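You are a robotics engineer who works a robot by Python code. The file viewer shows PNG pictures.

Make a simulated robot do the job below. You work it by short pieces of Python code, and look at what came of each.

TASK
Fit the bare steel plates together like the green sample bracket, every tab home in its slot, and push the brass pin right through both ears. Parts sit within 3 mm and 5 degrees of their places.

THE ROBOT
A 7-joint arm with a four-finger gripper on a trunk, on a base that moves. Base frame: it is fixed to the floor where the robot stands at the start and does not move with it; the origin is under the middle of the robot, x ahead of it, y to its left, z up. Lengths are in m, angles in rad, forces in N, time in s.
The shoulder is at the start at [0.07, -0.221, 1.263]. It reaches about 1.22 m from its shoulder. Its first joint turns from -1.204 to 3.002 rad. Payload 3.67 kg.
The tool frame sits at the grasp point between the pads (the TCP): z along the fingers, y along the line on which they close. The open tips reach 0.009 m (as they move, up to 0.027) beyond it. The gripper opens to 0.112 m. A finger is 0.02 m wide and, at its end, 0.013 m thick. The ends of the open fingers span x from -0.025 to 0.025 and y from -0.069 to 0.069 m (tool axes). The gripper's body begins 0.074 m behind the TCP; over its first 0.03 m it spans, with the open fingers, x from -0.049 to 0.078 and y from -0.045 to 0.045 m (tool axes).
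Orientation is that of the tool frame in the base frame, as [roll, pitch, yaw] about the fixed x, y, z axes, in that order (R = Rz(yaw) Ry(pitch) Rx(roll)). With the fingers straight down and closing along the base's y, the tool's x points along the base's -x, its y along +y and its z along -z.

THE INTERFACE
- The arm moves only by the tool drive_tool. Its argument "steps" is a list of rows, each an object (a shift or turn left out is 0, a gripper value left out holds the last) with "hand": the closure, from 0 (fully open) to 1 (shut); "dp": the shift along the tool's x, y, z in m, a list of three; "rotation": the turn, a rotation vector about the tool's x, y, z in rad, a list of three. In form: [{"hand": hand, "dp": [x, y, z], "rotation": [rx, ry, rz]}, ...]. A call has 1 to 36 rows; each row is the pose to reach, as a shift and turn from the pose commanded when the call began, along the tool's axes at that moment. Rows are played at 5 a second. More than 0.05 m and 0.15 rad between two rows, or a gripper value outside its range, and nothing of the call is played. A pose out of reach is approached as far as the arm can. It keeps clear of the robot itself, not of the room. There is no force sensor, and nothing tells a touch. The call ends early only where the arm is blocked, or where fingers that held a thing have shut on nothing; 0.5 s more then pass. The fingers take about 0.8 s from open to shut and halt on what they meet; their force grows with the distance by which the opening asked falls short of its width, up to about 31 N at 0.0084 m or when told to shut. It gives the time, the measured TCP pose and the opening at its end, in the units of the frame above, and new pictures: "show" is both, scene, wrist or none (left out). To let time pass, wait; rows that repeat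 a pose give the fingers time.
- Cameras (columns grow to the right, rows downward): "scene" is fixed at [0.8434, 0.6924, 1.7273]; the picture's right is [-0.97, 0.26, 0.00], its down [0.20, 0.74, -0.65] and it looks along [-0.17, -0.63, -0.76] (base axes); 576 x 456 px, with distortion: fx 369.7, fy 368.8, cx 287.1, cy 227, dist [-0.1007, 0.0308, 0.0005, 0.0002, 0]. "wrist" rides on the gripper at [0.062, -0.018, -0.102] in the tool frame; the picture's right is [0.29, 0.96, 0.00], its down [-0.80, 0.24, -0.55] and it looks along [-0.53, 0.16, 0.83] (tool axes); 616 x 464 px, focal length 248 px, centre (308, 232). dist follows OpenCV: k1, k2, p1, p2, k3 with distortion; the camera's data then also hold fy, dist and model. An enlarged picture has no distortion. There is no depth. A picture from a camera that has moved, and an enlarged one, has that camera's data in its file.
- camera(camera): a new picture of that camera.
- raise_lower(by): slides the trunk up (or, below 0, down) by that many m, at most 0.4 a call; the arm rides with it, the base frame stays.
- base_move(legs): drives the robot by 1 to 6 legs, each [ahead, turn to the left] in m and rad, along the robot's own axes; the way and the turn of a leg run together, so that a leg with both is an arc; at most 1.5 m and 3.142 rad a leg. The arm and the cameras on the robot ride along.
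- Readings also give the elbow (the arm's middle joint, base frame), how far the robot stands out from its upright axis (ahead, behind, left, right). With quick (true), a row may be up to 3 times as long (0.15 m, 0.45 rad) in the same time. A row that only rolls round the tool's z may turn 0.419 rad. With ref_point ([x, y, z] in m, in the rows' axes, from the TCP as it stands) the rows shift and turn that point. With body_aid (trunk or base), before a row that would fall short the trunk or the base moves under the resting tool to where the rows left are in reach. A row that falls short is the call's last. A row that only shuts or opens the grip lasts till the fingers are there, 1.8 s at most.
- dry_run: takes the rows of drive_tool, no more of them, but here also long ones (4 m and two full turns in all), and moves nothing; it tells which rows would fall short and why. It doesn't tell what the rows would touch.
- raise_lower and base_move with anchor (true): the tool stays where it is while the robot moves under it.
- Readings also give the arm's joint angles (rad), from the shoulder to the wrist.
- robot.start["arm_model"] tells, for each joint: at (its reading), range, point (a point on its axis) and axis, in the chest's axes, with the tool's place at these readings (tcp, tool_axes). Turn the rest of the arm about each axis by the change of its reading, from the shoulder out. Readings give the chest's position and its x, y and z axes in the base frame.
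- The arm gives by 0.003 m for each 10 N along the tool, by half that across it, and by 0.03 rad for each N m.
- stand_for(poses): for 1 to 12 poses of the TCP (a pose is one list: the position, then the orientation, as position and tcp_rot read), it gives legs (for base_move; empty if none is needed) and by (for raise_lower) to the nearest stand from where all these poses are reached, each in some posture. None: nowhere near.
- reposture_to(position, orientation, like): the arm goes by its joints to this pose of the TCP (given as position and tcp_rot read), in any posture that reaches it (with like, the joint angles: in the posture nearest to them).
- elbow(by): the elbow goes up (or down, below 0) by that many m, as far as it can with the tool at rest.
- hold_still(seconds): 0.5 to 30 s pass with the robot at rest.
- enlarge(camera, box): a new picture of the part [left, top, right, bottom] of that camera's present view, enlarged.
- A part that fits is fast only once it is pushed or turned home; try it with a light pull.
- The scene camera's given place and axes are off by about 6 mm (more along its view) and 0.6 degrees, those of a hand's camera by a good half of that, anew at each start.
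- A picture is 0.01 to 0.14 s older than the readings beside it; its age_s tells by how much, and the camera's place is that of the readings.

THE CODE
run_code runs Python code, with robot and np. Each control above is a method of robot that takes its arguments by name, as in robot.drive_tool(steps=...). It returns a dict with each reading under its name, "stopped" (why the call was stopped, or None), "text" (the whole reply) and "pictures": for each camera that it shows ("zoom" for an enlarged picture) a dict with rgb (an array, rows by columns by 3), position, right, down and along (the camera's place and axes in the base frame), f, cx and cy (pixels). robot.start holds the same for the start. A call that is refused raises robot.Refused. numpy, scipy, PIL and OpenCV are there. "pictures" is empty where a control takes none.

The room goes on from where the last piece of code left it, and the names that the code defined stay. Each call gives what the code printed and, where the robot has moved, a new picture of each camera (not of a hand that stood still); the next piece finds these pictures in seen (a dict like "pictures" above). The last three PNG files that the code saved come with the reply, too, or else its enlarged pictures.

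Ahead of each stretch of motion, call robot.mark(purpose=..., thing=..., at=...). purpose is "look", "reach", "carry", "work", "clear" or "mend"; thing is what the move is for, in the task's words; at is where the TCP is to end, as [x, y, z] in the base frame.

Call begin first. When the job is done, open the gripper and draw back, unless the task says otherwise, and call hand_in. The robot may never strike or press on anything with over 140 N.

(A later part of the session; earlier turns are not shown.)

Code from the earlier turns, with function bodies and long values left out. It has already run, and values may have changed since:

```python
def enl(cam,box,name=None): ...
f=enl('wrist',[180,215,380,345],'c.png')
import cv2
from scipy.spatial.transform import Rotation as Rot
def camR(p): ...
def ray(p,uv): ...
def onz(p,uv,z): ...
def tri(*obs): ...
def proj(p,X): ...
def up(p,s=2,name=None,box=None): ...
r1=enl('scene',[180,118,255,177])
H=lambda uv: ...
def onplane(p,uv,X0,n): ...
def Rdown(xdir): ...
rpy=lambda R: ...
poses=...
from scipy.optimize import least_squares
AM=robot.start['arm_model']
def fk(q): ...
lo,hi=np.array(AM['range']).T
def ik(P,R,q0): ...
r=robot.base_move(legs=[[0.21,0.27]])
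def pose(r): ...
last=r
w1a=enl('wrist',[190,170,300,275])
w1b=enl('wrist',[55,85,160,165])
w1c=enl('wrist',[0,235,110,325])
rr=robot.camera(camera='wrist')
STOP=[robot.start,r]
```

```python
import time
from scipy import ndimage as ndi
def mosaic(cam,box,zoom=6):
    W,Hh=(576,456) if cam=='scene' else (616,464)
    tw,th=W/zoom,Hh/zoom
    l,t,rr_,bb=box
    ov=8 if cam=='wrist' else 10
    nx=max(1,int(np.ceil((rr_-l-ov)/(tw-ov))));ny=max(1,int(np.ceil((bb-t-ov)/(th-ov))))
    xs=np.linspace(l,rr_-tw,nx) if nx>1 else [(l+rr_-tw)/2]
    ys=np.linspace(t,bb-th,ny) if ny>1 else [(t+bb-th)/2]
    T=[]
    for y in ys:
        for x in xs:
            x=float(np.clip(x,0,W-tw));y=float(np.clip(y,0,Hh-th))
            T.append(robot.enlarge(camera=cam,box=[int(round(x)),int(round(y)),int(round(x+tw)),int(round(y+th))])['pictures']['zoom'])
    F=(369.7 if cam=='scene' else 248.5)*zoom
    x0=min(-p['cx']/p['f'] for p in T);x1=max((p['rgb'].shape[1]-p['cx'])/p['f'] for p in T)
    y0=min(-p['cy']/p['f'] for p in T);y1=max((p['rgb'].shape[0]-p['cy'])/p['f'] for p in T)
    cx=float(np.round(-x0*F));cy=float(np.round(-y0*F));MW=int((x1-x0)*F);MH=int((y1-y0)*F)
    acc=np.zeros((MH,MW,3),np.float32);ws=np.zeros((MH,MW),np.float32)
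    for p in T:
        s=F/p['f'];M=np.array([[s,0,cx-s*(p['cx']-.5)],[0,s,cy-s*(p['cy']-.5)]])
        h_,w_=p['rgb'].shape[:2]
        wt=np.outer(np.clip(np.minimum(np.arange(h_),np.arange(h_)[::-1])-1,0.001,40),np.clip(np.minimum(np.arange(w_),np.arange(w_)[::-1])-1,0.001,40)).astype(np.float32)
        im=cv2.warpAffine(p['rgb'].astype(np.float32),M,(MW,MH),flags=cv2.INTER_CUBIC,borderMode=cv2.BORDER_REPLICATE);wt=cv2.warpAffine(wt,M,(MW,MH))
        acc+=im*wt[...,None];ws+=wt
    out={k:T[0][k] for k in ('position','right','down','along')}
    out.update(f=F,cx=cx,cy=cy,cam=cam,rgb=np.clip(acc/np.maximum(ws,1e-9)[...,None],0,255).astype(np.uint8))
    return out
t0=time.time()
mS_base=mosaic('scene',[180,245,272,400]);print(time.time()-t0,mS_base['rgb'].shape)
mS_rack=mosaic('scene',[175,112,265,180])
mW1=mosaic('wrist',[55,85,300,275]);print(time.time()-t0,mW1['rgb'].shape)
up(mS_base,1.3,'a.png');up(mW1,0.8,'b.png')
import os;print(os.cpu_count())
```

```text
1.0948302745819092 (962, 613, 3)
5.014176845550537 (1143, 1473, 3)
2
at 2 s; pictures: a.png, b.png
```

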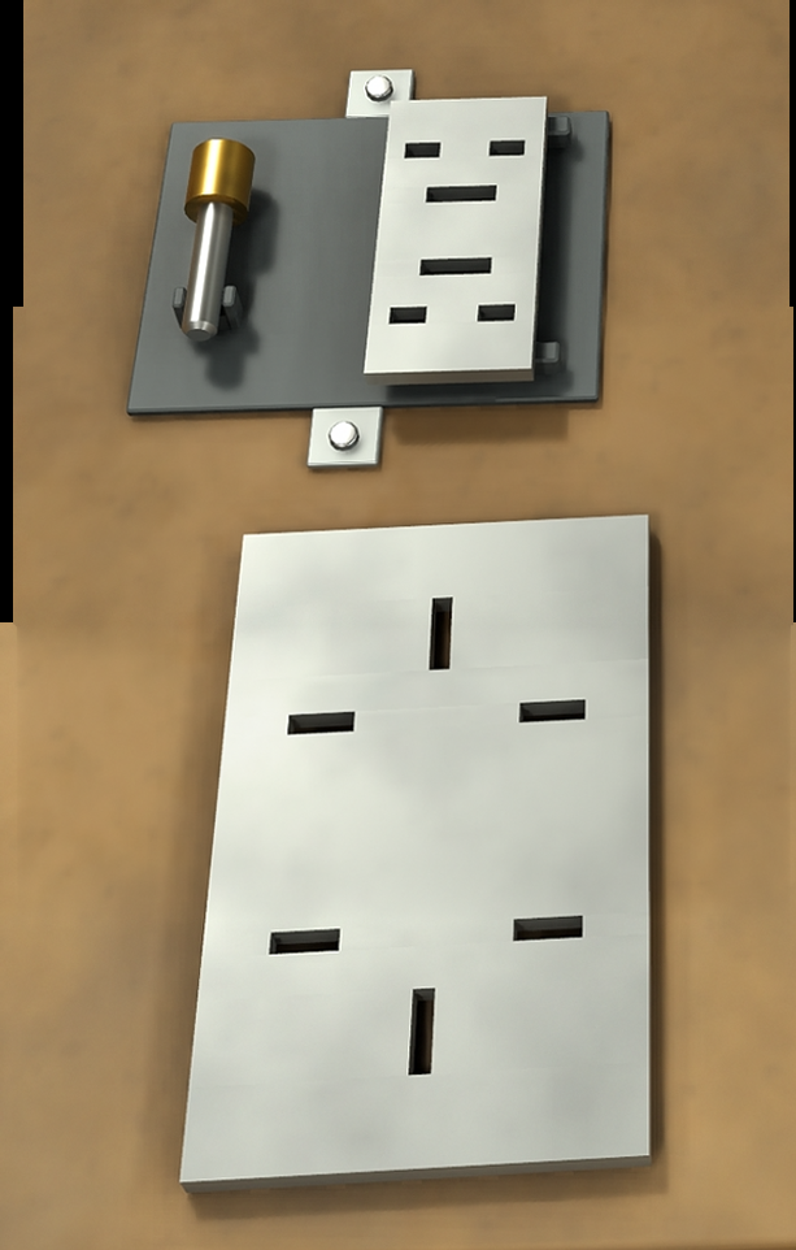

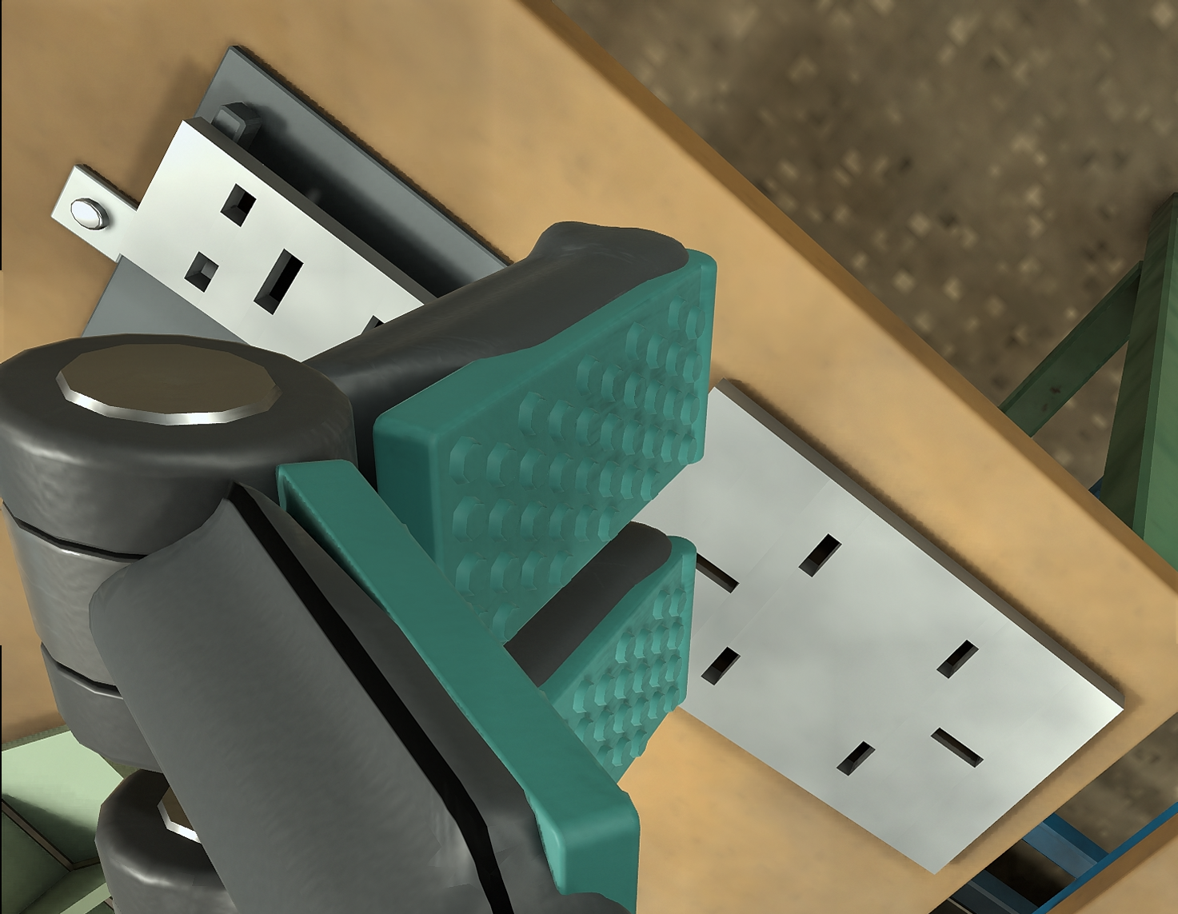

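```python
from scipy.spatial.transform import Slerp
from scipy.interpolate import PchipInterpolator
CMD=[np.array([0.6432,0.3497,1.189]),Rdown([-np.cos(0.267),-np.sin(0.267),0]),0.0]
LOG=[]
def play(Ps,Rs,hs,dry=False):
    global last
    P0,R0,_=CMD
    rows=[{'hand':float(np.clip(h,0,1)),'dp':[float(v) for v in R0.T@(P-P0)],'rotation':[float(v) for v in Rot.from_matrix(R0.T@R).as_rotvec()]} for P,R,h in zip(Ps,Rs,hs)]
    if dry:
        print(robot.dry_run(steps=rows)['text']);return
    r=robot.drive_tool(steps=rows);last=r
    CMD[:]=[np.array(Ps[-1]),np.array(Rs[-1]),float(hs[-1])]
    P,R=pose(r);LOG.append((CMD[0].copy(),CMD[1].copy(),r))
    print('rows',len(rows),'stopped',r['stopped'],'t',r['t'],'pos',P,'err mm',((P-CMD[0])*1000).round(1),'rot err mrad',(Rot.from_matrix(R@CMD[1].T).as_rotvec()*1000).round(1),'w',r['gripper_width'],'q',r['joint angles'],'chest z',r['chest position'][2])
    if r['stopped']: print(r['text'])
    return r
def path(pts,R1=None,hand=None,v=0.18,blend=0.04,rot_win=(0,1),hand_win=(0,1),acc=0.35,nmin=2,wmax=0.13):
    P0,R0,h0=CMD
    R1=R0 if R1 is None else R1;hand=h0 if hand is None else hand
    pts=[P0]+[np.array(p,float) for p in pts];D=[pts[0]]
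    for i in range(1,len(pts)-1):
        a,b,c_=pts[i-1:i+2];la,lc=np.linalg.norm(a-b),np.linalg.norm(c_-b)
        A=b+(a-b)/la*min(blend,la*.5);C=b+(c_-b)/lc*min(blend,lc*.5)
        for s in np.linspace(0,1,15): D.append((1-s)**2*A+2*s*(1-s)*b+s*s*C)
    D.append(pts[-1]);D=np.array(D);S=np.r_[0,np.cumsum(np.linalg.norm(np.diff(D,axis=0),axis=1)+1e-9)];L=S[-1]
    rv=Rot.from_matrix(R1@R0.T).as_rotvec()
    vv=min(v,np.sqrt(L*acc));ta=vv/acc;T=L/vv+ta;n=max(nmin,int(np.ceil(T*5)))
    sm=lambda u,w:(lambda x:x*x*(3-2*x))(np.clip((u-w[0])/(w[1]-w[0]),0,1)) if w!=(0,1) else u
    while True:
        t=np.arange(1,n+1)/n*T
        s=np.where(t<ta,.5*acc*t*t,np.where(t>T-ta,L-.5*acc*(T-t)**2,vv*(t-ta/2)));u=s/L
        ur=sm(u,rot_win)
        if np.diff(np.r_[0,ur]).max()*np.linalg.norm(rv)<=wmax: break
        n+=1
    assert n<=36,n
    Ps=np.c_[[np.interp(s,S,D[:,k]) for k in range(3)]].T
    return list(Ps),[Rot.from_rotvec(rv*x).as_matrix()@R0 for x in ur],list(h0+(hand-h0)*sm(u,hand_win))
def go(pts,R1=None,hand=None,dry=False,**k): return play(*path(pts,R1,hand,**k),dry=dry)
yawR=lambda deg:Rdown([np.cos(np.radians(deg)),np.sin(np.radians(deg)),0])
go([[0.82,-0.39,1.08]],yawR(240),0.68,v=0.22,dry=True)
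robot.mark(purpose='reach',thing='long steel web plate',at=[0.895,-0.475,0.94])
r=go([[0.82,-0.39,1.08]],yawR(240),0.68,v=0.22);STOP.append(r)
```

```text
every row is in reach
rows 21 stopped None t 9.0 pos [ 0.8207 -0.3885  1.0788] err mm [ 0.7  1.5 -1.2] rot err mrad [ 0.3  0.5 -1.6] w 0.0358 q [2.543, 1.777, 0.799, 2.171, -1.607, -1.824, -0.318] chest z 1.263
at 9 s; pictures: scene, wrist
```

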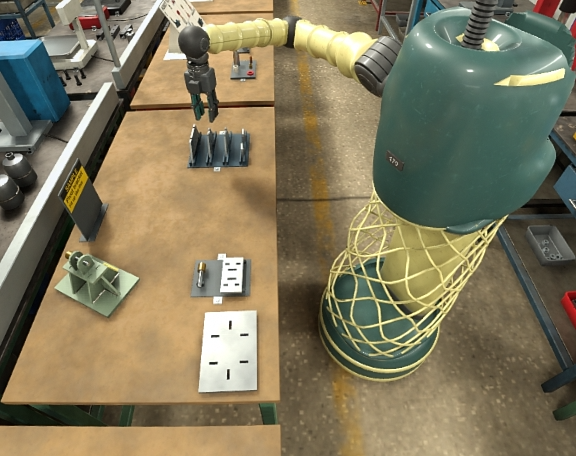

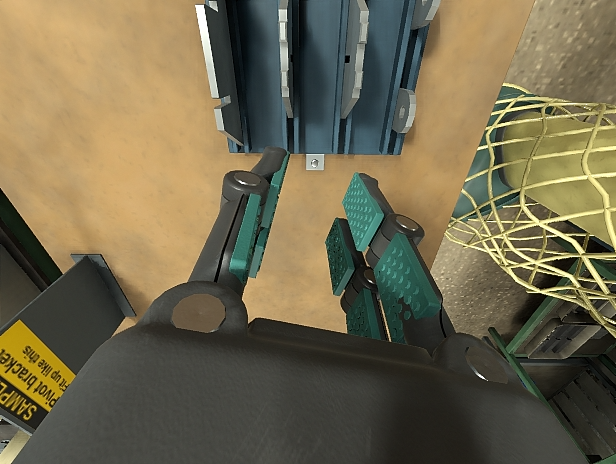

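```python
print(last['text'])
mW2=mosaic('wrist',[180,0,450,310]);up(mW2,1,'a.png',(0,0,1620,1100))
mS2=mosaic('scene',[160,55,256,131]);up(mS2,2,'b.png')
up(mW2,1,'c.png',(200,800,1620,1860))
P,R=pose(last);pp=mW2;print(R.T@(pp['position']-P));print((R.T@camR(pp)).T)
```

```text
t: 9.0
position: [0.8207, -0.3885, 1.0788]
tcp_rot: [3.141, 0.0, -2.096]
gripper_width: 0.0358
joint angles: [2.543, 1.777, 0.799, 2.171, -1.607, -1.824, -0.318]
elbow: [0.4489, -0.6702, 1.181]
joints allow a turn about the tool's z of: [3.316, -2.618]
trunk travel left (down, up): [-0.711, 0.129]
robot x, y, heading: [0.2113, 0.0291, 0.266]
stands out: [0.537, 0.28, 0.3, 0.822]
chest position: [0.2096, 0.0279, 1.263]
chest axes: [[0.9647, 0.2634, -0.0001], [-0.2634, 0.9647, 0.0007], [0.0003, -0.0007, 1.0]]
[ 0.0631 -0.0183 -0.1021]
[[ 0.2886  0.9575  0.001 ]
 [-0.7968  0.2407 -0.5542]
 [-0.5309  0.1591  0.8324]]
at 9 s; pictures: a.png, b.png, c.png
```

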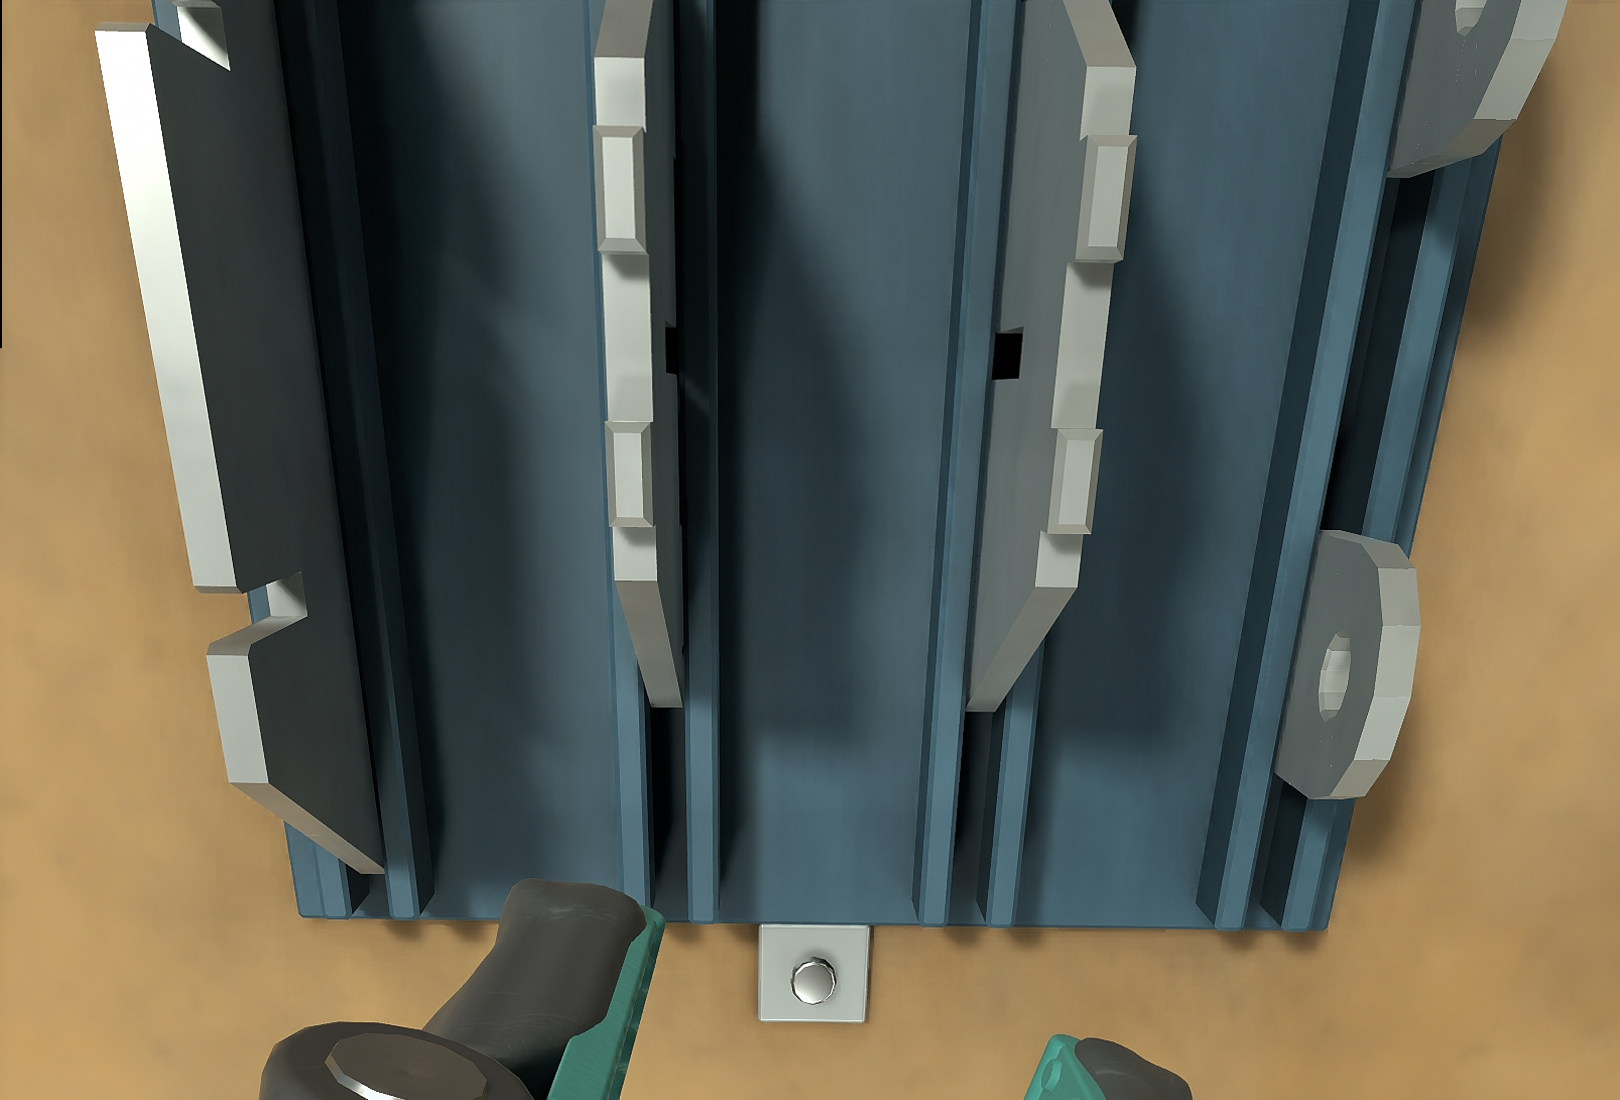

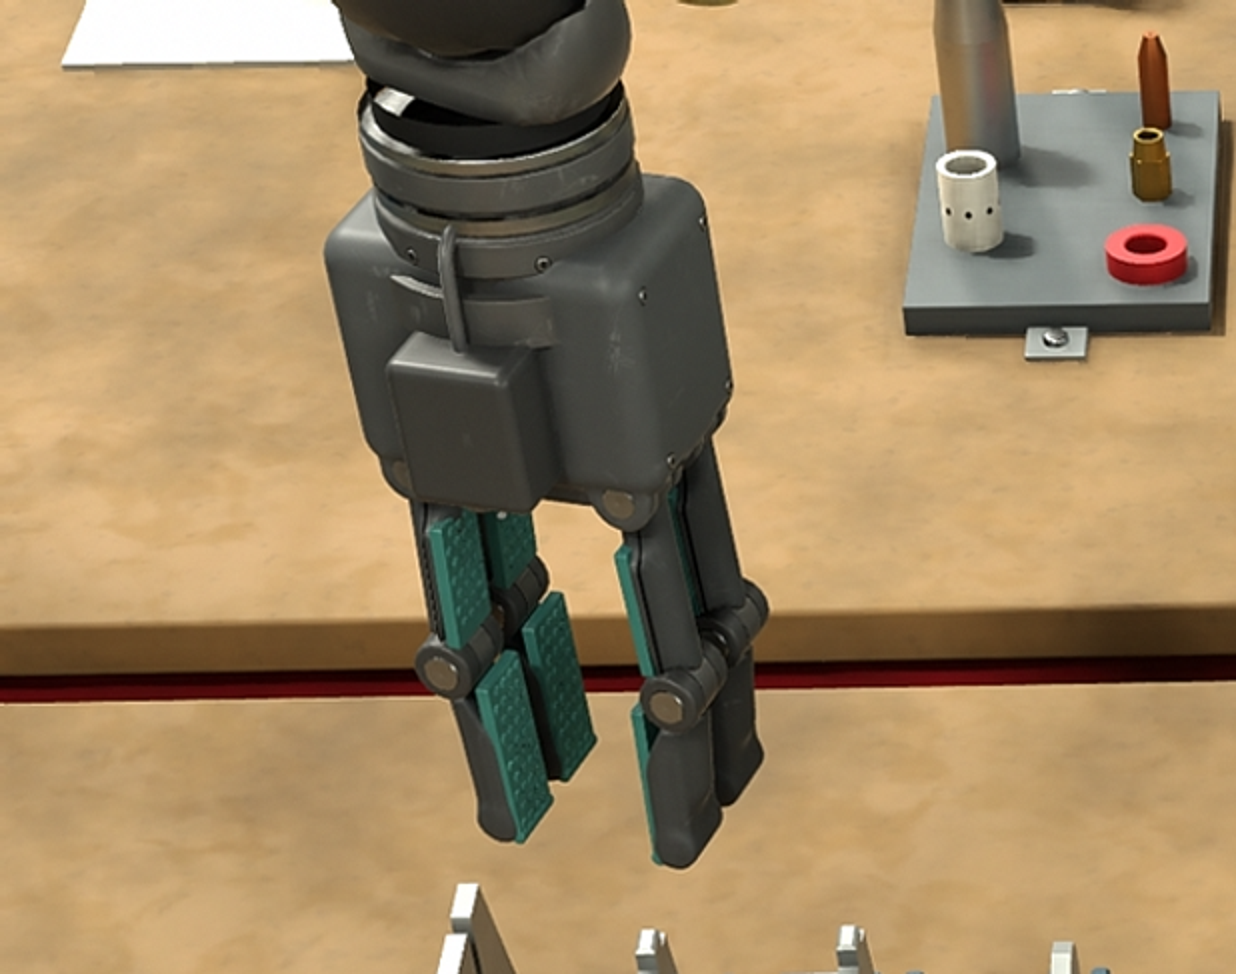

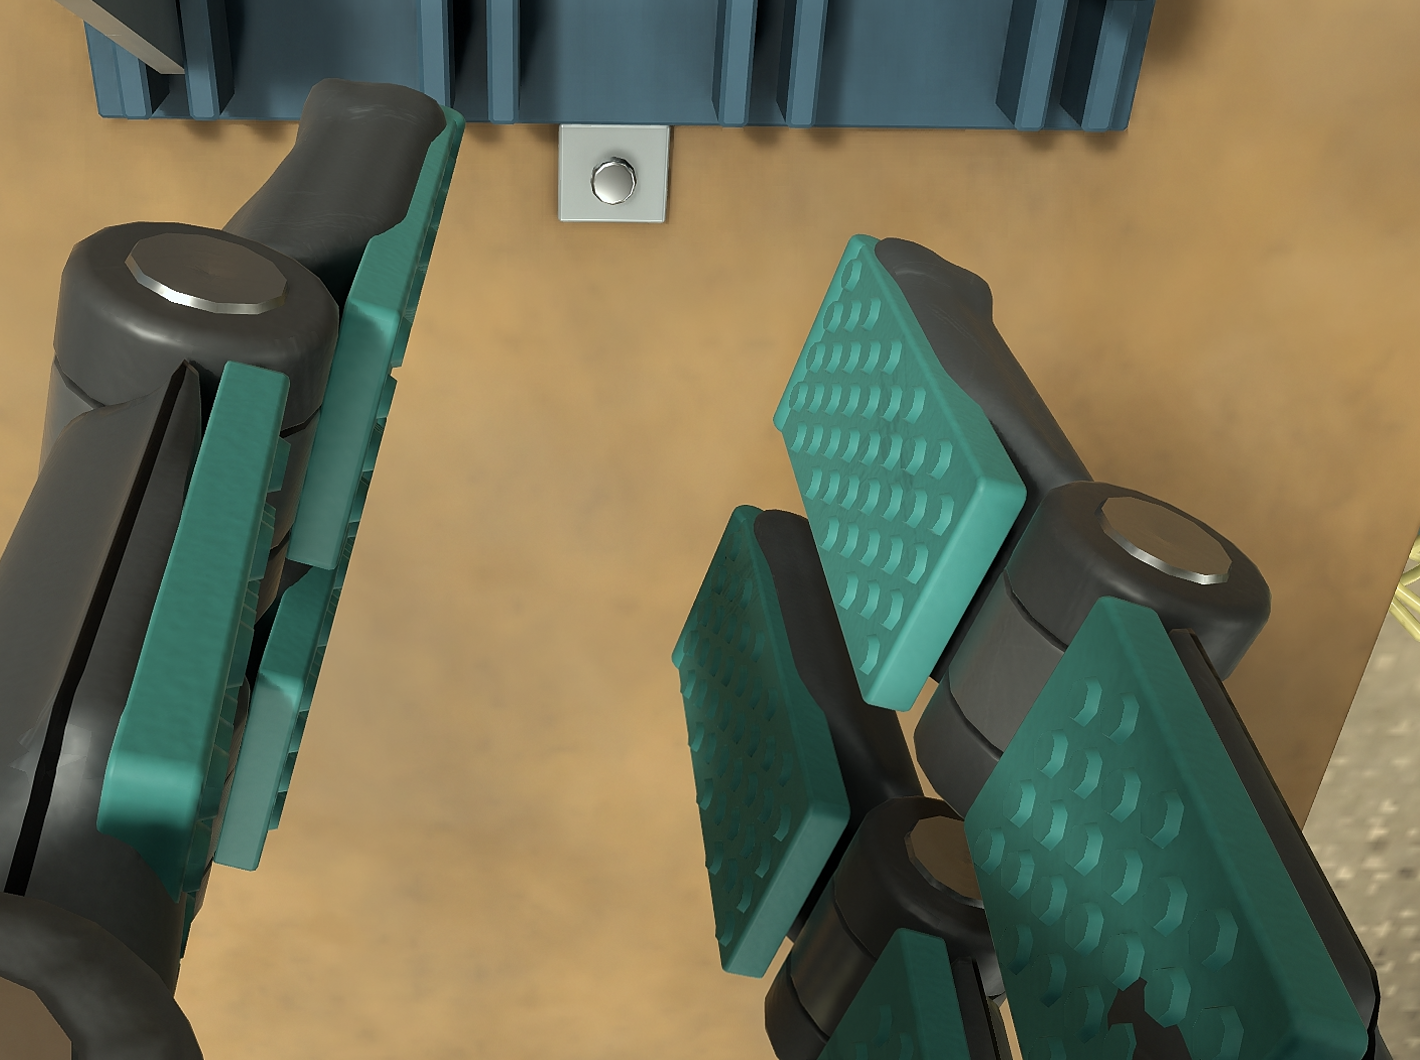

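```python
ra=np.radians(-13);RR=Rot.from_rotvec([0,0,ra]).as_matrix();RC=np.array([0.8,-0.457,0.859])
L={'web near top L':((150,375),(229,782)),'web near top R':((174,374),(268,783)),'web bot R':((210,697),(385,873)),'web mid far L':((200,160),(96,30)),'web mid far R':((223,159),(146,31)),'web mid near L':((166,307),(193,586)),'web mid near R':((190,306),(236,587)),'web slit bottom':((215,436),(307,616)),
'c1 near top L':((420,297),(615,580)),'c1 near top R':((444,296),(657,581)),'c1 bot L':((453,607),(651,707)),'c1 bot R':((475,606),(682,708)),
'c2 near top L':((675,292),(1035,587)),'c2 near top R':((699,292),(1078,587)),'c2 bot L':((701,602),(966,711)),'c2 bot R':((723,601),(996,711)),'c2 far top R':((717,153),(1136,67)),
'ear a':((931,457),(1374,694)),'ear b':((931,457),(1355,759)),'ear c':((933,499),(1330,797)),
'rack L':((122,762),(299,914)),'rack R':((1041,743),(1329,928)),'bolt':((575,779),(814,982))}
for k,(u,w) in L.items():
    X,e=tri((r1,H(u)),(mW2,w));print(k,X,((X-RC)@RR*1000).round(1),round(e[0]*1000,1))
for i,bx in enumerate([[180,118,215,170],[205,122,240,170],[228,122,256,170]]):
    pass
up(mW2,2.5,'a.png',(1230,480,1480,860))
up(mS_rack,5,'b.png',(380,90,500,320))
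```

```text
web near top L [ 0.901  -0.4241  0.937 ] [91.  54.8 78. ] 3.2
web near top R [ 0.8953 -0.4226  0.9373] [85.1 54.9 78.3] 3.4
web bot R [ 0.9038 -0.3921  0.8672] [86.5 86.6  8.2] 3.1
web mid far L [ 0.8809 -0.509   0.9359] [ 90.5 -32.5  76.9] 3.9
web mid far R [ 0.8751 -0.5075  0.9363] [ 84.5 -32.3  77.3] 4.2
web mid near L [ 0.8949 -0.4502  0.9367] [91.  27.9 77.7] 3.3
web mid near R [ 0.8891 -0.4487  0.937 ] [84.9 28.1 78. ] 3.6
web slit bottom [ 0.89   -0.4414  0.9049] [84.2 35.4 45.9] 3.6
c1 near top L [ 0.8355 -0.4367  0.9389] [30.  27.7 79.9] 3.9
c1 near top R [ 0.8298 -0.4352  0.9393] [24.1 27.9 80.3] 4.1
c1 bot L [ 0.8425 -0.4098  0.8687] [30.8 55.6  9.7] 3.8
c1 bot R [ 0.837  -0.4083  0.8692] [25.1 55.8 10.2] 4.1
c2 near top L [ 0.7771 -0.4219  0.9409] [-30.2  29.   81.9] 3.6
c2 near top R [ 0.7714 -0.4205  0.9411] [-36.1  29.1  82.1] 3.9
c2 bot L [ 0.7838 -0.3952  0.8704] [-29.7  56.6  11.4] 3.9
c2 bot R [ 0.7784 -0.3939  0.8707] [-35.2  56.6  11.7] 4.1
c2 far top R [ 0.7585 -0.4742  0.9422] [-36.6 -26.1  83.2] 4.1
ear a [ 0.7227 -0.3888  0.9088] [-90.6  49.   49.8] 6.2
ear b [ 0.7255 -0.3807  0.9141] [-89.7  57.5  55.1] 4.1
ear c [ 0.7273 -0.3736  0.9072] [-89.6  64.9  48.2] 3.8
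rack L [ 0.9277 -0.3862  0.8569] [108.5  97.7  -2.1] 2.7
rack R [ 0.7136 -0.3335  0.8615] [-111.9  100.9    2.5] 2.8
bolt [ 0.8231 -0.3476  0.8617] [ -2.1 111.8   2.7] 3.1
at 9 s; pictures: a.png, b.png
```

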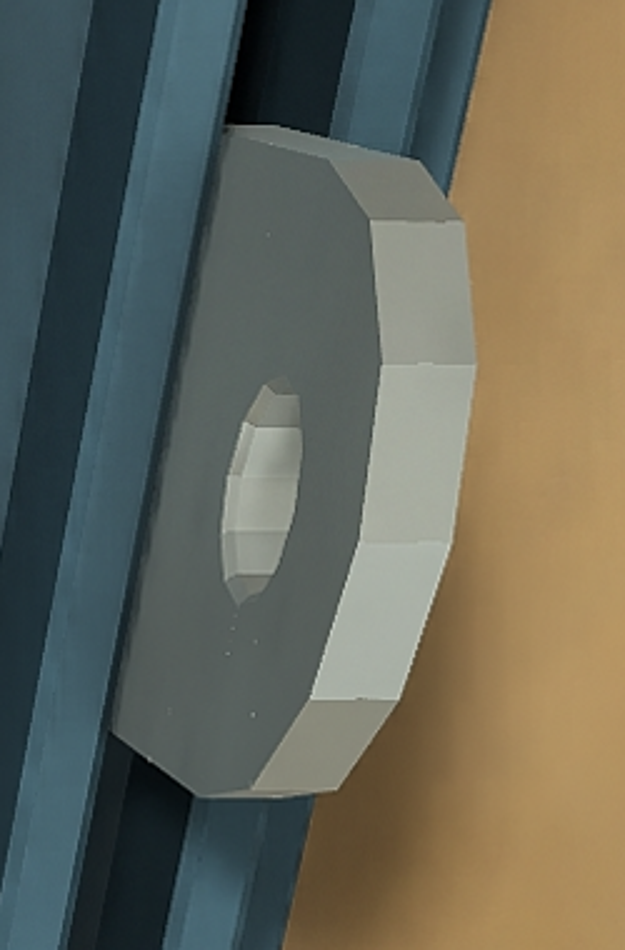

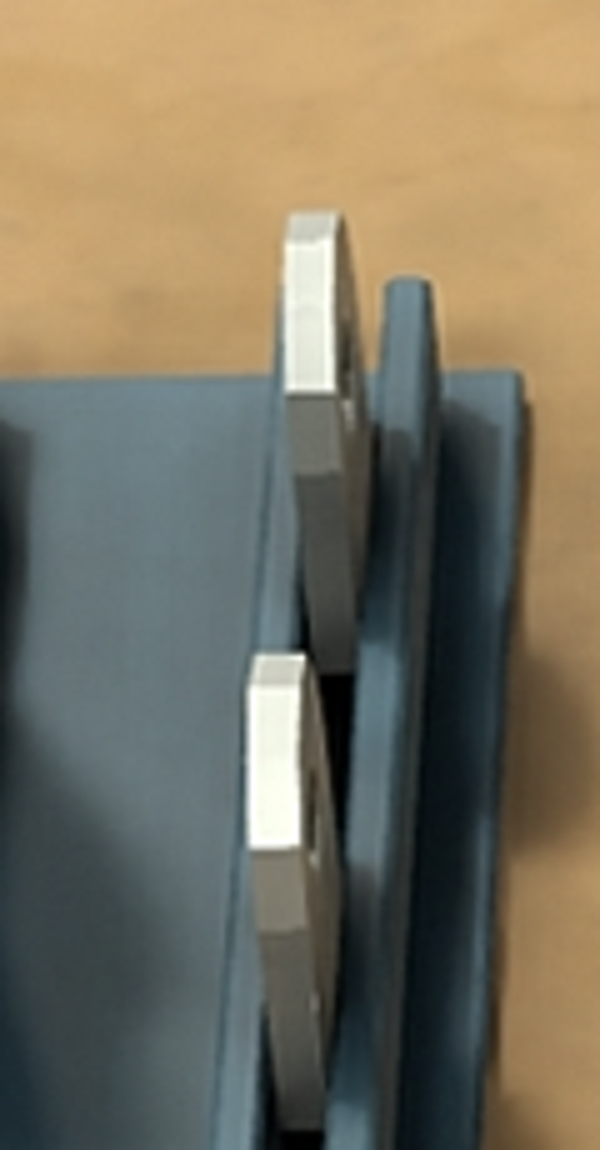

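```python
src=r'''
import numpy as np,cv2
from scipy.spatial.transform import Rotation as Rot
from scipy.optimize import least_squares
from scipy import ndimage as ndi
from PIL import Image
PAR={};PRI={}
def setp(k,v,s):
    PAR[k]=np.atleast_1d(np.array(v,float)).copy();PRI[k]=(PAR[k].copy(),np.ones_like(PAR[k])*np.array(s,float))
DIM=dict(bL=100,bW=66,bT=8,su=62,sl1=10.5,sw=3.4,cu=34,cv=36,sl2=10.5,tL=56,tW=28,tT=8,tv=15,tl=6.4,eu=15,el=12.4,th=3,wb=88,wt=56,h=70,hw=70,slw=3.4,sld=35,slc=35,chx=1.2,chz=2,cb=56,ct=28,tabw=10,tabc=10,tabt=6,tabe=12,td=7,tdt=7,c1=1.2,c2=2.,eR=21,eh=26,er=7.6,rL=100,rW=110,pR=11,pH=22,pr=6,pL=55)
for k,v in DIM.items(): setp(k,v,2.)
def rect(cx,cy,a,b): return [(cx-a,cy-b),(cx+a,cy-b),(cx+a,cy+b),(cx-a,cy+b)]
def shape(kind,P):
    class D: pass
    for k in DIM: setattr(D,k,P[k][0])
    fr=[]
    def tab(c,a,sh=0,s=-1,td=None):
        td=D.td if td is None else td
        z=sh+s*(td-D.c2);fr.append((c,a,z,sh+s*td));q=[(c-a,sh),(c-a,z),(c+a,z),(c+a,sh)]
        return q if s<0 else q[::-1]
    if kind=='base': return 'flat',[rect(0,0,D.bL,D.bW)]+[rect(s*D.su,0,D.sl1,D.sw)[::-1] for s in(-1,1)]+[rect(s*D.cu,t*D.cv,D.sw,D.sl2)[::-1] for s in(-1,1) for t in(-1,1)],(-D.bT,0),fr,D
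    if kind=='top': return 'flat',[rect(0,0,D.tL,D.tW)]+[rect(s*D.eu,0,D.sw,D.el)[::-1] for s in(-1,1)]+[rect(s*D.cu,t*D.tv,D.sw,D.tl)[::-1] for s in(-1,1) for t in(-1,1)],(-D.tT,0),fr,D
    if kind=='rack': return 'flat',[rect(0,0,D.rL,D.rW)],(-3,0),fr,D
    if kind=='web':
        sl=lambda c:[(c+D.slw+D.chx,D.hw),(c+D.slw,D.hw-D.chz),(c+D.slw,D.sld),(c-D.slw,D.sld),(c-D.slw,D.hw-D.chz),(c-D.slw-D.chx,D.hw)]
        o=[(-D.wb,0)]+tab(-D.su,D.tabw)+tab(D.su,D.tabw)+[(D.wb,0),(D.wt,D.hw)]+sl(D.cu)+sl(-D.cu)+[(-D.wt,D.hw)]
        return 'up',[o],(-D.th,D.th),fr,D
    if kind=='cross':
        o=[(-D.cb,0)]+tab(-D.cv,D.tabc)+[(-D.slw-D.chx,0),(-D.slw,D.chz),(-D.slw,D.slc),(D.slw,D.slc),(D.slw,D.chz),(D.slw+D.chx,0)]+tab(D.cv,D.tabc)+[(D.cb,0),(D.ct,D.h)]+tab(D.tv,D.tabt,D.h,1,D.tdt)+tab(-D.tv,D.tabt,D.h,1,D.tdt)+[(-D.ct,D.h)]
        return 'up',[o],(-D.th,D.th),fr,D
    if kind=='ear':
        o=[(-D.eR,0)]+tab(0,D.tabe)+[(D.eR,0)]+[(D.eR*np.cos(a),D.eh+D.eR*np.sin(a)) for a in np.linspace(0,np.pi,NEAR[0]+1)]
        return 'up',[o,[(D.er*np.cos(a),D.eh+D.er*np.sin(a)) for a in -np.arange(12)*np.pi/6]],(-D.th,D.th),fr,D
NEAR=[6]
def edges(kind,P,normals=False):
    ty,loops,(w0,w1),fr,D=shape(kind,P)
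    E=[];N=[]
    for lp in loops:
        a=np.array(lp,float);b=np.roll(a,-1,0);n=len(a);o=np.ones((n,1))
        E+=[np.stack([np.c_[a,o*w0],np.c_[b,o*w0]],1),np.stack([np.c_[a,o*w1],np.c_[b,o*w1]],1),np.stack([np.c_[a,o*w0],np.c_[a,o*w1]],1)]
        if normals:
            t=b-a;t/=np.linalg.norm(t,axis=1)[:,None];nn=np.c_[t[:,1],-t[:,0],o*0];wz=np.c_[o*0,o*0,o]
            N+=[np.stack([nn,-wz],1),np.stack([nn,wz],1),np.stack([nn,np.roll(nn,1,0)],1)]
    for c,a,z0,z1 in fr:
        q0=np.array([(x,z0,y) for x,y in rect(c,0,a,D.th)]);q1=np.array([(x,z1,y) for x,y in rect(c,0,a-D.c1,D.th-D.c1)])
        E+=[np.stack([q1,np.roll(q1,-1,0)],1),np.stack([q0,q1],1)]
        if normals:
            s=np.sign(z1-z0);nn=np.array([(x*D.c2,s*D.c1,y*D.c2) for x,y in[(0,-1),(1,0),(0,1),(-1,0)]]);nn/=np.linalg.norm(nn,axis=1)[:,None]
            N+=[np.stack([nn,np.tile([0,s,0],(4,1))],1),np.stack([nn,np.roll(nn,1,0)],1)]
    ix=[0,2,1] if ty=='up' else [0,1,2]
    E=np.concatenate(E)[:,:,ix]
    return (E,np.concatenate(N)[:,:,ix]) if normals else E
def rv(v): return cv2.Rodrigues(np.array(v,float)*1e-3)[0]
OBJ={};VIEW={};STP={}
MOUNT_P=np.array([62,-18.4,-102.3]);_M=np.array([[0.2867,0.958,0],[-0.7978,0.2387,-0.5537],[-0.5304,0.1587,0.8327]]).T
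_U,_,_V=np.linalg.svd(_M);MOUNT_R=_U@_V
setp('mount',np.zeros(6),[2.5]*3+[5]*3);setp('scene',np.zeros(6),[6,6,10,10,10,10])
def camR(p):
    M=np.array([p['right'],p['down'],p['along']]).T
    U,_,Vt=np.linalg.svd(M); return U@Vt
def addstop(name,pic,r,wc=0.5):
    Rc=camR(pic)@MOUNT_R.T;Pc=np.array(pic['position'])*1000-Rc@MOUNT_P
    Pr=np.array(r['position'])*1000;Rr=Rot.from_euler('xyz',r['tcp_rot']).as_matrix()
    R=Rot.from_rotvec(Rot.from_matrix(Rc@Rr.T).as_rotvec()*wc).as_matrix()@Rr
    STP[name]=dict(P=wc*Pc+(1-wc)*Pr,R=R,Pc=Pc,Rc=Rc,Pr=Pr,Rr=Rr,w=r['gripper_width']*1000,r=r)
    setp(name,np.zeros(6),[.45]*3+[1.1]*3)
def toolpose(s,P=PAR): return STP[s]['P']+P[s][:3],rv(P[s][3:])@STP[s]['R']
def addobj(name,kind,p,R,sig=[10,10,10,30,30,50],parent=None):
    OBJ[name]=dict(kind=kind,P=np.array(p,float),R=np.array(R),parent=parent);setp(name,np.zeros(6),sig)
def objpose(o,P=PAR,stop=None):
    O=OBJ[o];p,R=O['P']+O['R']@P[o][:3],O['R']@rv(P[o][3:])
    if O['parent']=='tool':
        if stop is None: return p,R
        a,B=toolpose(stop,P);return a+B@p,B@R
    if O['parent']:
        a,B=objpose(O['parent'],P,stop);return a+B@p,B@R
    return p,R
def addview(name,pic,cam,stop,objs,half=False):
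    VIEW[name]=dict(pic=pic,cam=cam,stop=stop,objs=list(objs),f=pic['f'],c=np.array([pic['cx'],pic['cy']])-(.5 if half else 0),M={},pts=[])
def campose(v,P=PAR):
    V=VIEW[v]
    if V['cam']=='scene':
        if 'R0' not in V: V['R0']=camR(V['pic'])
        R=V['R0'];return np.array(V['pic']['position'])*1000+R@P['scene'][:3],R@rv(P['scene'][3:])
    p,R=toolpose(V['stop'],P);return p+R@(MOUNT_P+P['mount'][:3]),R@rv(P['mount'][3:])@MOUNT_R
def vproj(v,X,P=PAR,cp=None):
    p,R=cp or campose(v,P);c=(X-p)@R;return VIEW[v]['f']*c[...,:2]/c[...,2:]+VIEW[v]['c']
def vray(v,uv):
    p,R=campose(v);d=R@np.r_[(np.array(uv)-VIEW[v]['c'])/VIEW[v]['f'],1];return p,d/np.linalg.norm(d)
def vtri(*obs):
    A=np.zeros((3,3));B=np.zeros(3);rs=[vray(p,uv) for p,uv in obs]
    for o,v in rs:
        M=np.eye(3)-np.outer(v,v);A+=M;B+=M@o
    X=np.linalg.solve(A,B)
    return X,[round(float(np.linalg.norm(np.cross(X-o,v))),2) for o,v in rs]
def vplane(v,uv,X0,n):
    o,d=vray(v,uv);return o+d*np.dot(X0-o,n)/np.dot(d,n)
def boxhit(X,C,lo,hi):
    d=C-X;d=np.where(abs(d)<1e-9,1e-9,d);a=(np.array(lo)-X)/d;b=(np.array(hi)-X)/d
    return np.maximum(np.minimum(a,b).max(1),0),np.minimum(np.maximum(a,b).min(1),1)
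def gboxes(w):
    B=[((-33,-47,-200),(36,47,-73)),((-51,-20,-130),(-30,20,-76)),((-55,-55,-330),(55,55,-180))]
    h=w/2
    for s in(-1,1):
        L=[((-36,20,-80),(36,42,-66))]
        for x0,x1 in((-25.5,-4.5),(4.5,25.5)):
            L+=[((x0,h-.7,-16),(x1,h+15,27.8)),((x0-2,h+2,-31),(x1+2,h+23,-10))]
            for k in range(4):
                y0=h+(19-h)*k/4;y1=h+(19-h)*(k+1)/4
                L.append(((x0,min(y0,y1)-1,-21-(k+1)*13.5),(x1,max(y0,y1)+20,-21-k*13.5)))
        for a,b in L:
            a=np.array(a)*[1,s,1];b=np.array(b)*[1,s,1];B.append((np.minimum(a,b),np.maximum(a,b)))
    return B
_mk={}
def mask(kind):
    ty,loops,ww,fr,D=shape(kind,PAR);key=(kind,np.concatenate(loops).round(1).tobytes())
    if key not in _mk:
        if len(_mk)>12: _mk.clear()
        m=np.zeros((2400,2400),np.uint8)
        for i,lp in enumerate(loops): cv2.fillPoly(m,[np.round(np.array(lp)*10+1200).astype(np.int32)],1 if i==0 else 0)
        _mk[key]=cv2.erode(m,np.ones((3,3),np.uint8))
    return _mk[key],ty,np.array(loops[0]),ww
def visible(v,X):
    V=VIEW[v];C,_=campose(v);vis=np.ones(len(X),bool)
    for o in V['objs']+V.get('occ',[]):
        p,R=objpose(o,PAR,V['stop']);m,ty,lp,(w0,w1)=mask(OBJ[o]['kind']);ix=[0,2,1] if ty=='up' else [0,1,2]
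        x=((X-p)@R)[:,ix];c=((C-p)@R)[ix]
        t0,t1=boxhit(x,c,np.r_[lp.min(0),w0+.05],np.r_[lp.max(0),w1-.05]);k=np.where(t1>t0)[0]
        if len(k):
            t=t0[k,None]+(t1-t0)[k,None]*np.linspace(0,1,50);q=x[k,None,:2]+t[...,None]*(c-x[k])[:,None,:2]
            q=np.round(q*10+1200).astype(int).clip(0,2399);vis[k[m[q[...,1],q[...,0]].any(1)]]=False
    if V['stop']:
        p,R=toolpose(V['stop']);x=(X-p)@R;c=(C-p)@R
        for a,b in gboxes(STP[V['stop']].get('wv',STP[V['stop']]['w'])):
            t0,t1=boxhit(x,c,a,b);vis&=~(t1>t0)
    for o,a,b in V.get('boxes',[]):
        p,R=objpose(o,PAR,V['stop']);t0,t1=boxhit((X-p)@R,(C-p)@R,a,b);vis&=~(t1>t0)
    return vis
def samples(v,o,step=7,nmax=14,margin=3):
    V=VIEW[v];E,N=edges(OBJ[o]['kind'],PAR,True);p,R=objpose(o,PAR,V['stop']);E=E@R.T+p;N=N@R.T;C,Rc=campose(v)
    d=C-E.mean(1);d/=np.linalg.norm(d,axis=1)[:,None];fc=(N*d[:,None]).sum(2)
    U=vproj(v,E);L=np.linalg.norm(U[:,1]-U[:,0],axis=1);I=[];S=[]
    for i in np.where((fc.max(1)>0.005)&(L>2*margin+1)&((((E-C)@Rc)[...,2]>20).all(1)))[0]:
        n=int(np.clip((L[i]-2*margin)/step,1,300));I+=[i]*n;S+=list((margin+(np.arange(n)+.5)/n*(L[i]-2*margin))/L[i])
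    I=np.array(I,int);S=np.array(S);X=E[I,0]+S[:,None]*(E[I,1]-E[I,0]);u=vproj(v,X);h,w=V['pic']['rgb'].shape[:2]
    k=(u[:,0]>12)&(u[:,0]<w-12)&(u[:,1]>12)&(u[:,1]<h-12);I,X,u=I[k],X[k],u[k]
    k=visible(v,X);I,X,u=I[k],X[k],u[k]
    keep=[]
    for i in np.unique(I):
        j=np.where(I==i)[0];keep+=list(j if len(j)<=nmax else j[np.linspace(0,len(j)-1,nmax).round().astype(int)])
    keep=np.array(keep,int);I,u=I[keep],u[keep]
    return I,u,((U[:,1]-U[:,0])/np.maximum(L,1e-9)[:,None])[I]
def measure(v,rad=4,objs=None,thr=4):
    V=VIEW[v];im=V['pic']['rgb'].astype(np.float32)
    for o in (V['objs'] if objs is None else [x for x in objs if x in V['objs']]):
        I,u,t=samples(v,o)
        if len(I)==0: V['M'].pop(o,None);continue
        n=np.c_[-t[:,1],t[:,0]];a=np.arange(-rad-3,rad+3.01,.25);pr=0
        for b in (-2,-1,0,1,2):
            q=(u[:,None]+a[None,:,None]*n[:,None]+b*t[:,None]).astype(np.float32)
            pr=pr+cv2.remap(im,q[...,0],q[...,1],cv2.INTER_CUBIC)/5
        g=np.linalg.norm(ndi.gaussian_filter1d(pr,3,axis=1,order=1),axis=2)*4/1.73
        pk=(g>=np.roll(g,1,1))&(g>np.roll(g,-1,1))&(abs(a)<=rad)&(g>thr)&(g>0.3*ndi.maximum_filter1d(g,33,axis=1))
        sc=np.where(pk,np.sqrt(g)*np.exp(-.5*(a/(rad*.6))**2),0);j=sc.argmax(1).clip(1,len(a)-2);k=sc.max(1)>0;ii=np.arange(len(j))
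        y0,y1,y2=g[ii,j-1],g[ii,j],g[ii,j+1];off=a[j]+.125*(y0-y2)/np.minimum(y0-2*y1+y2,-1e-9)
        I=I[k];cnt=np.bincount(I,minlength=1)[I]
        V['M'][o]=(I,(u+off[:,None]*n)[k],np.minimum(1,(3/cnt)**.35)*np.clip(y1[k]/15,.4,1))
EXTRA={}
def vres(v,P,only=None,raw=False):
    V=VIEW[v];cp=campose(v,P);out=[]
    for o,(I,q,w) in V['M'].items():
        if only and o not in only: continue
        kd=OBJ[o]['kind'];key=(kd,)+tuple(P[k][0] for k in DIM)
        if key not in _ec:
            if len(_ec)>500:_ec.clear()
            _ec[key]=edges(kd,P)
        p,R=objpose(o,P,V['stop']);U=vproj(v,_ec[key][I]@R.T+p,P,cp);t=U[:,1]-U[:,0];t/=np.linalg.norm(t,axis=1)[:,None]
        d=q-U[:,0];out.append(np.c_[d[:,1]*t[:,0]-d[:,0]*t[:,1],w])
    return np.concatenate(out) if out else np.zeros((0,2))
_ec={}
def pres(v,P):
    V=VIEW[v];out=[np.zeros(0)]
    for o,x,uv,s in V['pts']:
        p,R=toolpose(V['stop'],P) if o=='tool' else objpose(o,P,V['stop'])
        x=x(P) if callable(x) else np.array(x,float);out.append((vproj(v,p+R@x,P)-uv)/s)
    return np.concatenate(out)
COV={}
def solve(views,free,c=0.8,it=5,sig=0.6,extra=()):
    ix=[(k,i) for k in free for i in range(len(PAR[k]))]
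    def F():
        e=np.concatenate([vres(v,PAR) for v in views])
        return e[:,0],e[:,1],np.concatenate([pres(v,PAR) for v in views]+[(PAR[k]-PRI[k][0])/PRI[k][1] for k in free]+[np.atleast_1d(fn(PAR)) for fn in extra])
    for n in range(it):
        e,w,o=F()
        if n in(0,2):
            Je=np.zeros((len(e),len(ix)));Jo=np.zeros((len(o),len(ix)))
            for j,(k,i) in enumerate(ix):
                x=PAR[k][i];PAR[k][i]=x+1e-3;e2,_,o2=F();PAR[k][i]=x;Je[:,j]=(e2-e)/1e-3;Jo[:,j]=(o2-o)/1e-3
        d=np.zeros(len(ix))
        for _ in range(4):
            W=w**2/sig**2/(1+((e+Je@d)/c)**2);A=Je.T@(Je*W[:,None])+Jo.T@Jo;d=-np.linalg.solve(A,Je.T@(W*e)+Jo.T@o)
        for j,(k,i) in enumerate(ix): PAR[k][i]+=d[j]
    sd=np.sqrt(np.diag(np.linalg.inv(A)))
    for k in free: COV[k]=np.array([sd[j] for j,(kk,i) in enumerate(ix) if kk==k])
def fit(views,free,rads=(10,5,3,2),objs=None,extra=(),quiet=False):
    for rad in rads:
        for v in views: measure(v,rad,objs)
        solve(views,free,c=max(.6,rad/4),extra=extra)
    if not quiet:
        for v in views:
            print(v,{o:(len(VIEW[v]['M'][o][0]),round(float(np.median(abs(vres(v,PAR,[o])[:,0]))),2)) for o in VIEW[v]['M'] if len(VIEW[v]['M'][o][0])})
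def draw(v,name,s=1,box=None,objs=None,dots=True):
    V=VIEW[v];im=V['pic']['rgb'];h,w=im.shape[:2];box=box or (0,0,w,h);box=(max(0,int(box[0])),max(0,int(box[1])),min(w,int(box[2])),min(h,int(box[3])))
    im=cv2.resize(im[box[1]:box[3],box[0]:box[2]],None,fx=s,fy=s,interpolation=cv2.INTER_CUBIC).copy()
    T=lambda u:tuple(np.round(((np.array(u)-box[:2]+.5)*s-.5)*16).astype(int))
    for o in (objs if objs is not None else V['objs']):
        I,u,t=samples(v,o,step=9/s,nmax=1000,margin=1)
        for a,b in zip(u,t): cv2.line(im,T(a-b*1.5/s),T(a+b*1.5/s),(255,0,0),1,cv2.LINE_AA,4)
    for o,x,uv,_ in V['pts']: cv2.circle(im,T(uv),48,(0,255,0),1,cv2.LINE_AA,4)
    Image.fromarray(im).save(name)
def Rz(deg): return Rot.from_euler('z',deg,degrees=True).as_matrix()
def show(o,stop=None,rel=None):
    p,R=objpose(o,PAR,stop)
    if rel: a,B=objpose(rel,PAR,stop);p=B.T@(p-a);R=B.T@R
    print(o,'rel',rel,p.round(2),Rot.from_matrix(R).as_euler('xyz',degrees=True).round(2),'sd',COV.get(o,np.zeros(1)).round(2))
'''
open('ba.py','w').write(src);exec(src)
addstop('s0',f,STOP[0]);addstop('s1',mW1,STOP[1]);addstop('s2',mW2,STOP[2])
addobj('base','base',[890,321,865],Rz(78.2),[10,10,10,1,1,50])
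addobj('top0','top',[847,118,877.5],Rz(77),[10,10,10,2,2,50])
RCm=RC*1000
addobj('web0','web',RCm+RR@[89,-2,9],Rz(77),[10,10,10,30,2,30])
addobj('crA0','cross',RCm+RR@[28,0,9],Rz(77),[10,10,10,30,2,30])
addobj('crB0','cross',RCm+RR@[-32,1,9],Rz(77),[10,10,10,30,2,30])
addobj('earA0','ear',RCm+RR@[-92,47,9],Rz(77),[10,10,10,30,3,30])
addobj('earB0','ear',RCm+RR@[-92,-45,9],Rz(77),[10,10,10,30,3,30])
addview('Sb',mS_base,'scene',None,['base','top0'])
addview('Sr',r1,'scene',None,['web0','crA0','crB0'],half=True)
addview('W0',f,'wrist','s0',['base','top0'],half=True)
addview('W1',mW1,'wrist','s1',['base','top0'])
addview('W2',mW2,'wrist','s2',['web0','crA0','crB0'])
sc=lambda uv,s:(np.array(uv)+.5)/s-.5
VIEW['Sb']['pts']=[('base',x,sc(u,1.3),1) for x,u in [((-100,-66,0),(243,535)),((-100,66,0),(648,515)),((100,66,0),(650,1156)),((100,-66,0),(181,1182))]]+[('top0',x,sc(u,1.3),1) for x,u in [((-56,-28,0),(391,100)),((-56,28,0),(547,97)),((56,28,0),(533,368)),((56,-28,0),(363,374))]]
VIEW['W0']['pts']=[('base',x,np.array(u),1) for x,u in [((-100,-66,0),(255,287)),((-100,66,0),(327,180)),((100,66,0),(549,274)),((100,-66,0),(463,363))]]+[('top0',x,np.array(u),1) for x,u in [((-56,-28,0),(63,193)),((-56,28,0),(88,140)),((56,28,0),(239,202)),((56,-28,0),(209,250))]]
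VIEW['W1']['pts']=[('base',x,sc(u,.8),1) for x,u in [((-100,66,0),(716,385)),((100,66,0),(1123,708)),((100,-66,0),(934,874))]]+[('top0',x,sc(u,.8),1) for x,u in [((-56,-28,0),(119,254)),((-56,28,0),(183,121))]]
LL={'web near top L':('web0',(56,-3,70)),'web near top R':('web0',(56,3,70)),'web bot R':('web0',(88,3,0)),'web mid far L':('web0',(-29.6,-3,70)),'web mid near R':('web0',(29.6,3,70)),
'c1 near top L':('crA0',(28,-3,70)),'c1 bot R':('crA0',(56,3,0)),'c2 near top L':('crB0',(28,-3,70)),'c2 bot R':('crB0',(56,3,0)),'c2 far top R':('crB0',(-28,3,70))}
VIEW['Sr']['pts']=[(o,x,np.array(H(L[k][0])),1) for k,(o,x) in LL.items()]
VIEW['W2']['pts']=[(o,x,np.array(L[k][1]),1) for k,(o,x) in LL.items()]+[('crA0',(-28,3,70),np.array([644,58]),1)]
VS=['Sb','Sr','W0','W1','W2'];FR=['scene','mount','s0','s1','s2','base','top0','web0','crA0','crB0']
solve(VS,FR)
for v in VS: print(v,pres(v,PAR).round(1))
for k in FR[:5]: print(k,PAR[k].round(2),COV[k].round(2))
for k in FR[5:]: show(k)
draw('Sb','a.png',1.5);draw('W2','b.png',1,(0,0,1620,1000),['web0','crA0','crB0','earA0','earB0']);draw('Sr','c.png',2.5,None,['web0','crA0','crB0','earA0','earB0'])
```

```text
Sb [ 1.1  0.4  0.6  0.7 -0.7 -0.2 -0.4  0.2 -0.8  0.4 -1.  -0.8 -0.5 -0.2  1.4 -0.8]
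Sr [-0.8 -0.3  0.2  0.1 -0.7 -0.1 -0.3 -0.3  0.1  0.   0.1 -0.   1.3  0.1 -0.8  0.2  1.4  0.1 -0.3  0.4]
W0 [-1.4  0.6 -0.4 -0.   0.8 -0.6 -1.3  0.5  0.7  0.1  0.5 -0.3  0.8 -0.   0.4 -0.5]
W1 [-1.2  0.2  0.7  0.4  1.  -0.6 -0.7 -1.4  0.5  1.3]
W2 [-0.4 -0.1  0.2 -0.6  0.4  0.5 -0.   0.3  0.4 -0.2 -0.   0.2 -0.5 -0.   0.3 -0.2 -0.6  0.9  0.  -0.4 -0.  -0.1]
scene [-6.28  0.01 -1.07  0.7   8.95  7.53] [3.42 3.21 2.27 2.45 2.91 2.32]
mount [ 3.05 -0.7   0.61 -1.65 -2.56 -5.99] [1.48 1.75 2.12 1.97 1.8  2.1 ]
s0 [-0.05  0.11 -0.14  0.3   0.22 -0.2 ] [0.43 0.42 0.42 1.01 0.97 0.98]
s1 [-0.03 -0.03  0.1  -0.28  0.21  0.44] [0.43 0.41 0.42 0.97 1.   0.96]
s2 [ 0.09 -0.06  0.02  0.6  -0.34  0.05] [0.44 0.44 0.44 1.04 1.08 1.08]
base rel None [889.54 321.09 866.1 ] [-0.01 -0.01 77.55] sd [1.39 1.49 2.23 0.98 0.96 2.18]
top0 rel None [844.29 120.03 879.91] [ 0.    0.   76.55] sd [1.53 1.52 2.31 1.94 1.89 3.34]
web0 rel None [ 880.51 -479.38  869.62] [-0.95  0.05 76.06] sd [1.41 1.74 2.17 3.91 1.67 2.93]
crA0 rel None [ 821.59 -464.8   869.86] [-0.4  -0.01 76.2 ] sd [1.43 1.74 2.19 4.46 1.72 3.95]
crB0 rel None [ 763.11 -450.54  869.98] [-0.11  0.09 76.26] sd [1.46 1.75 2.19 4.42 1.7  3.88]
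at 9 s; pictures: a.png, b.png, c.png
```

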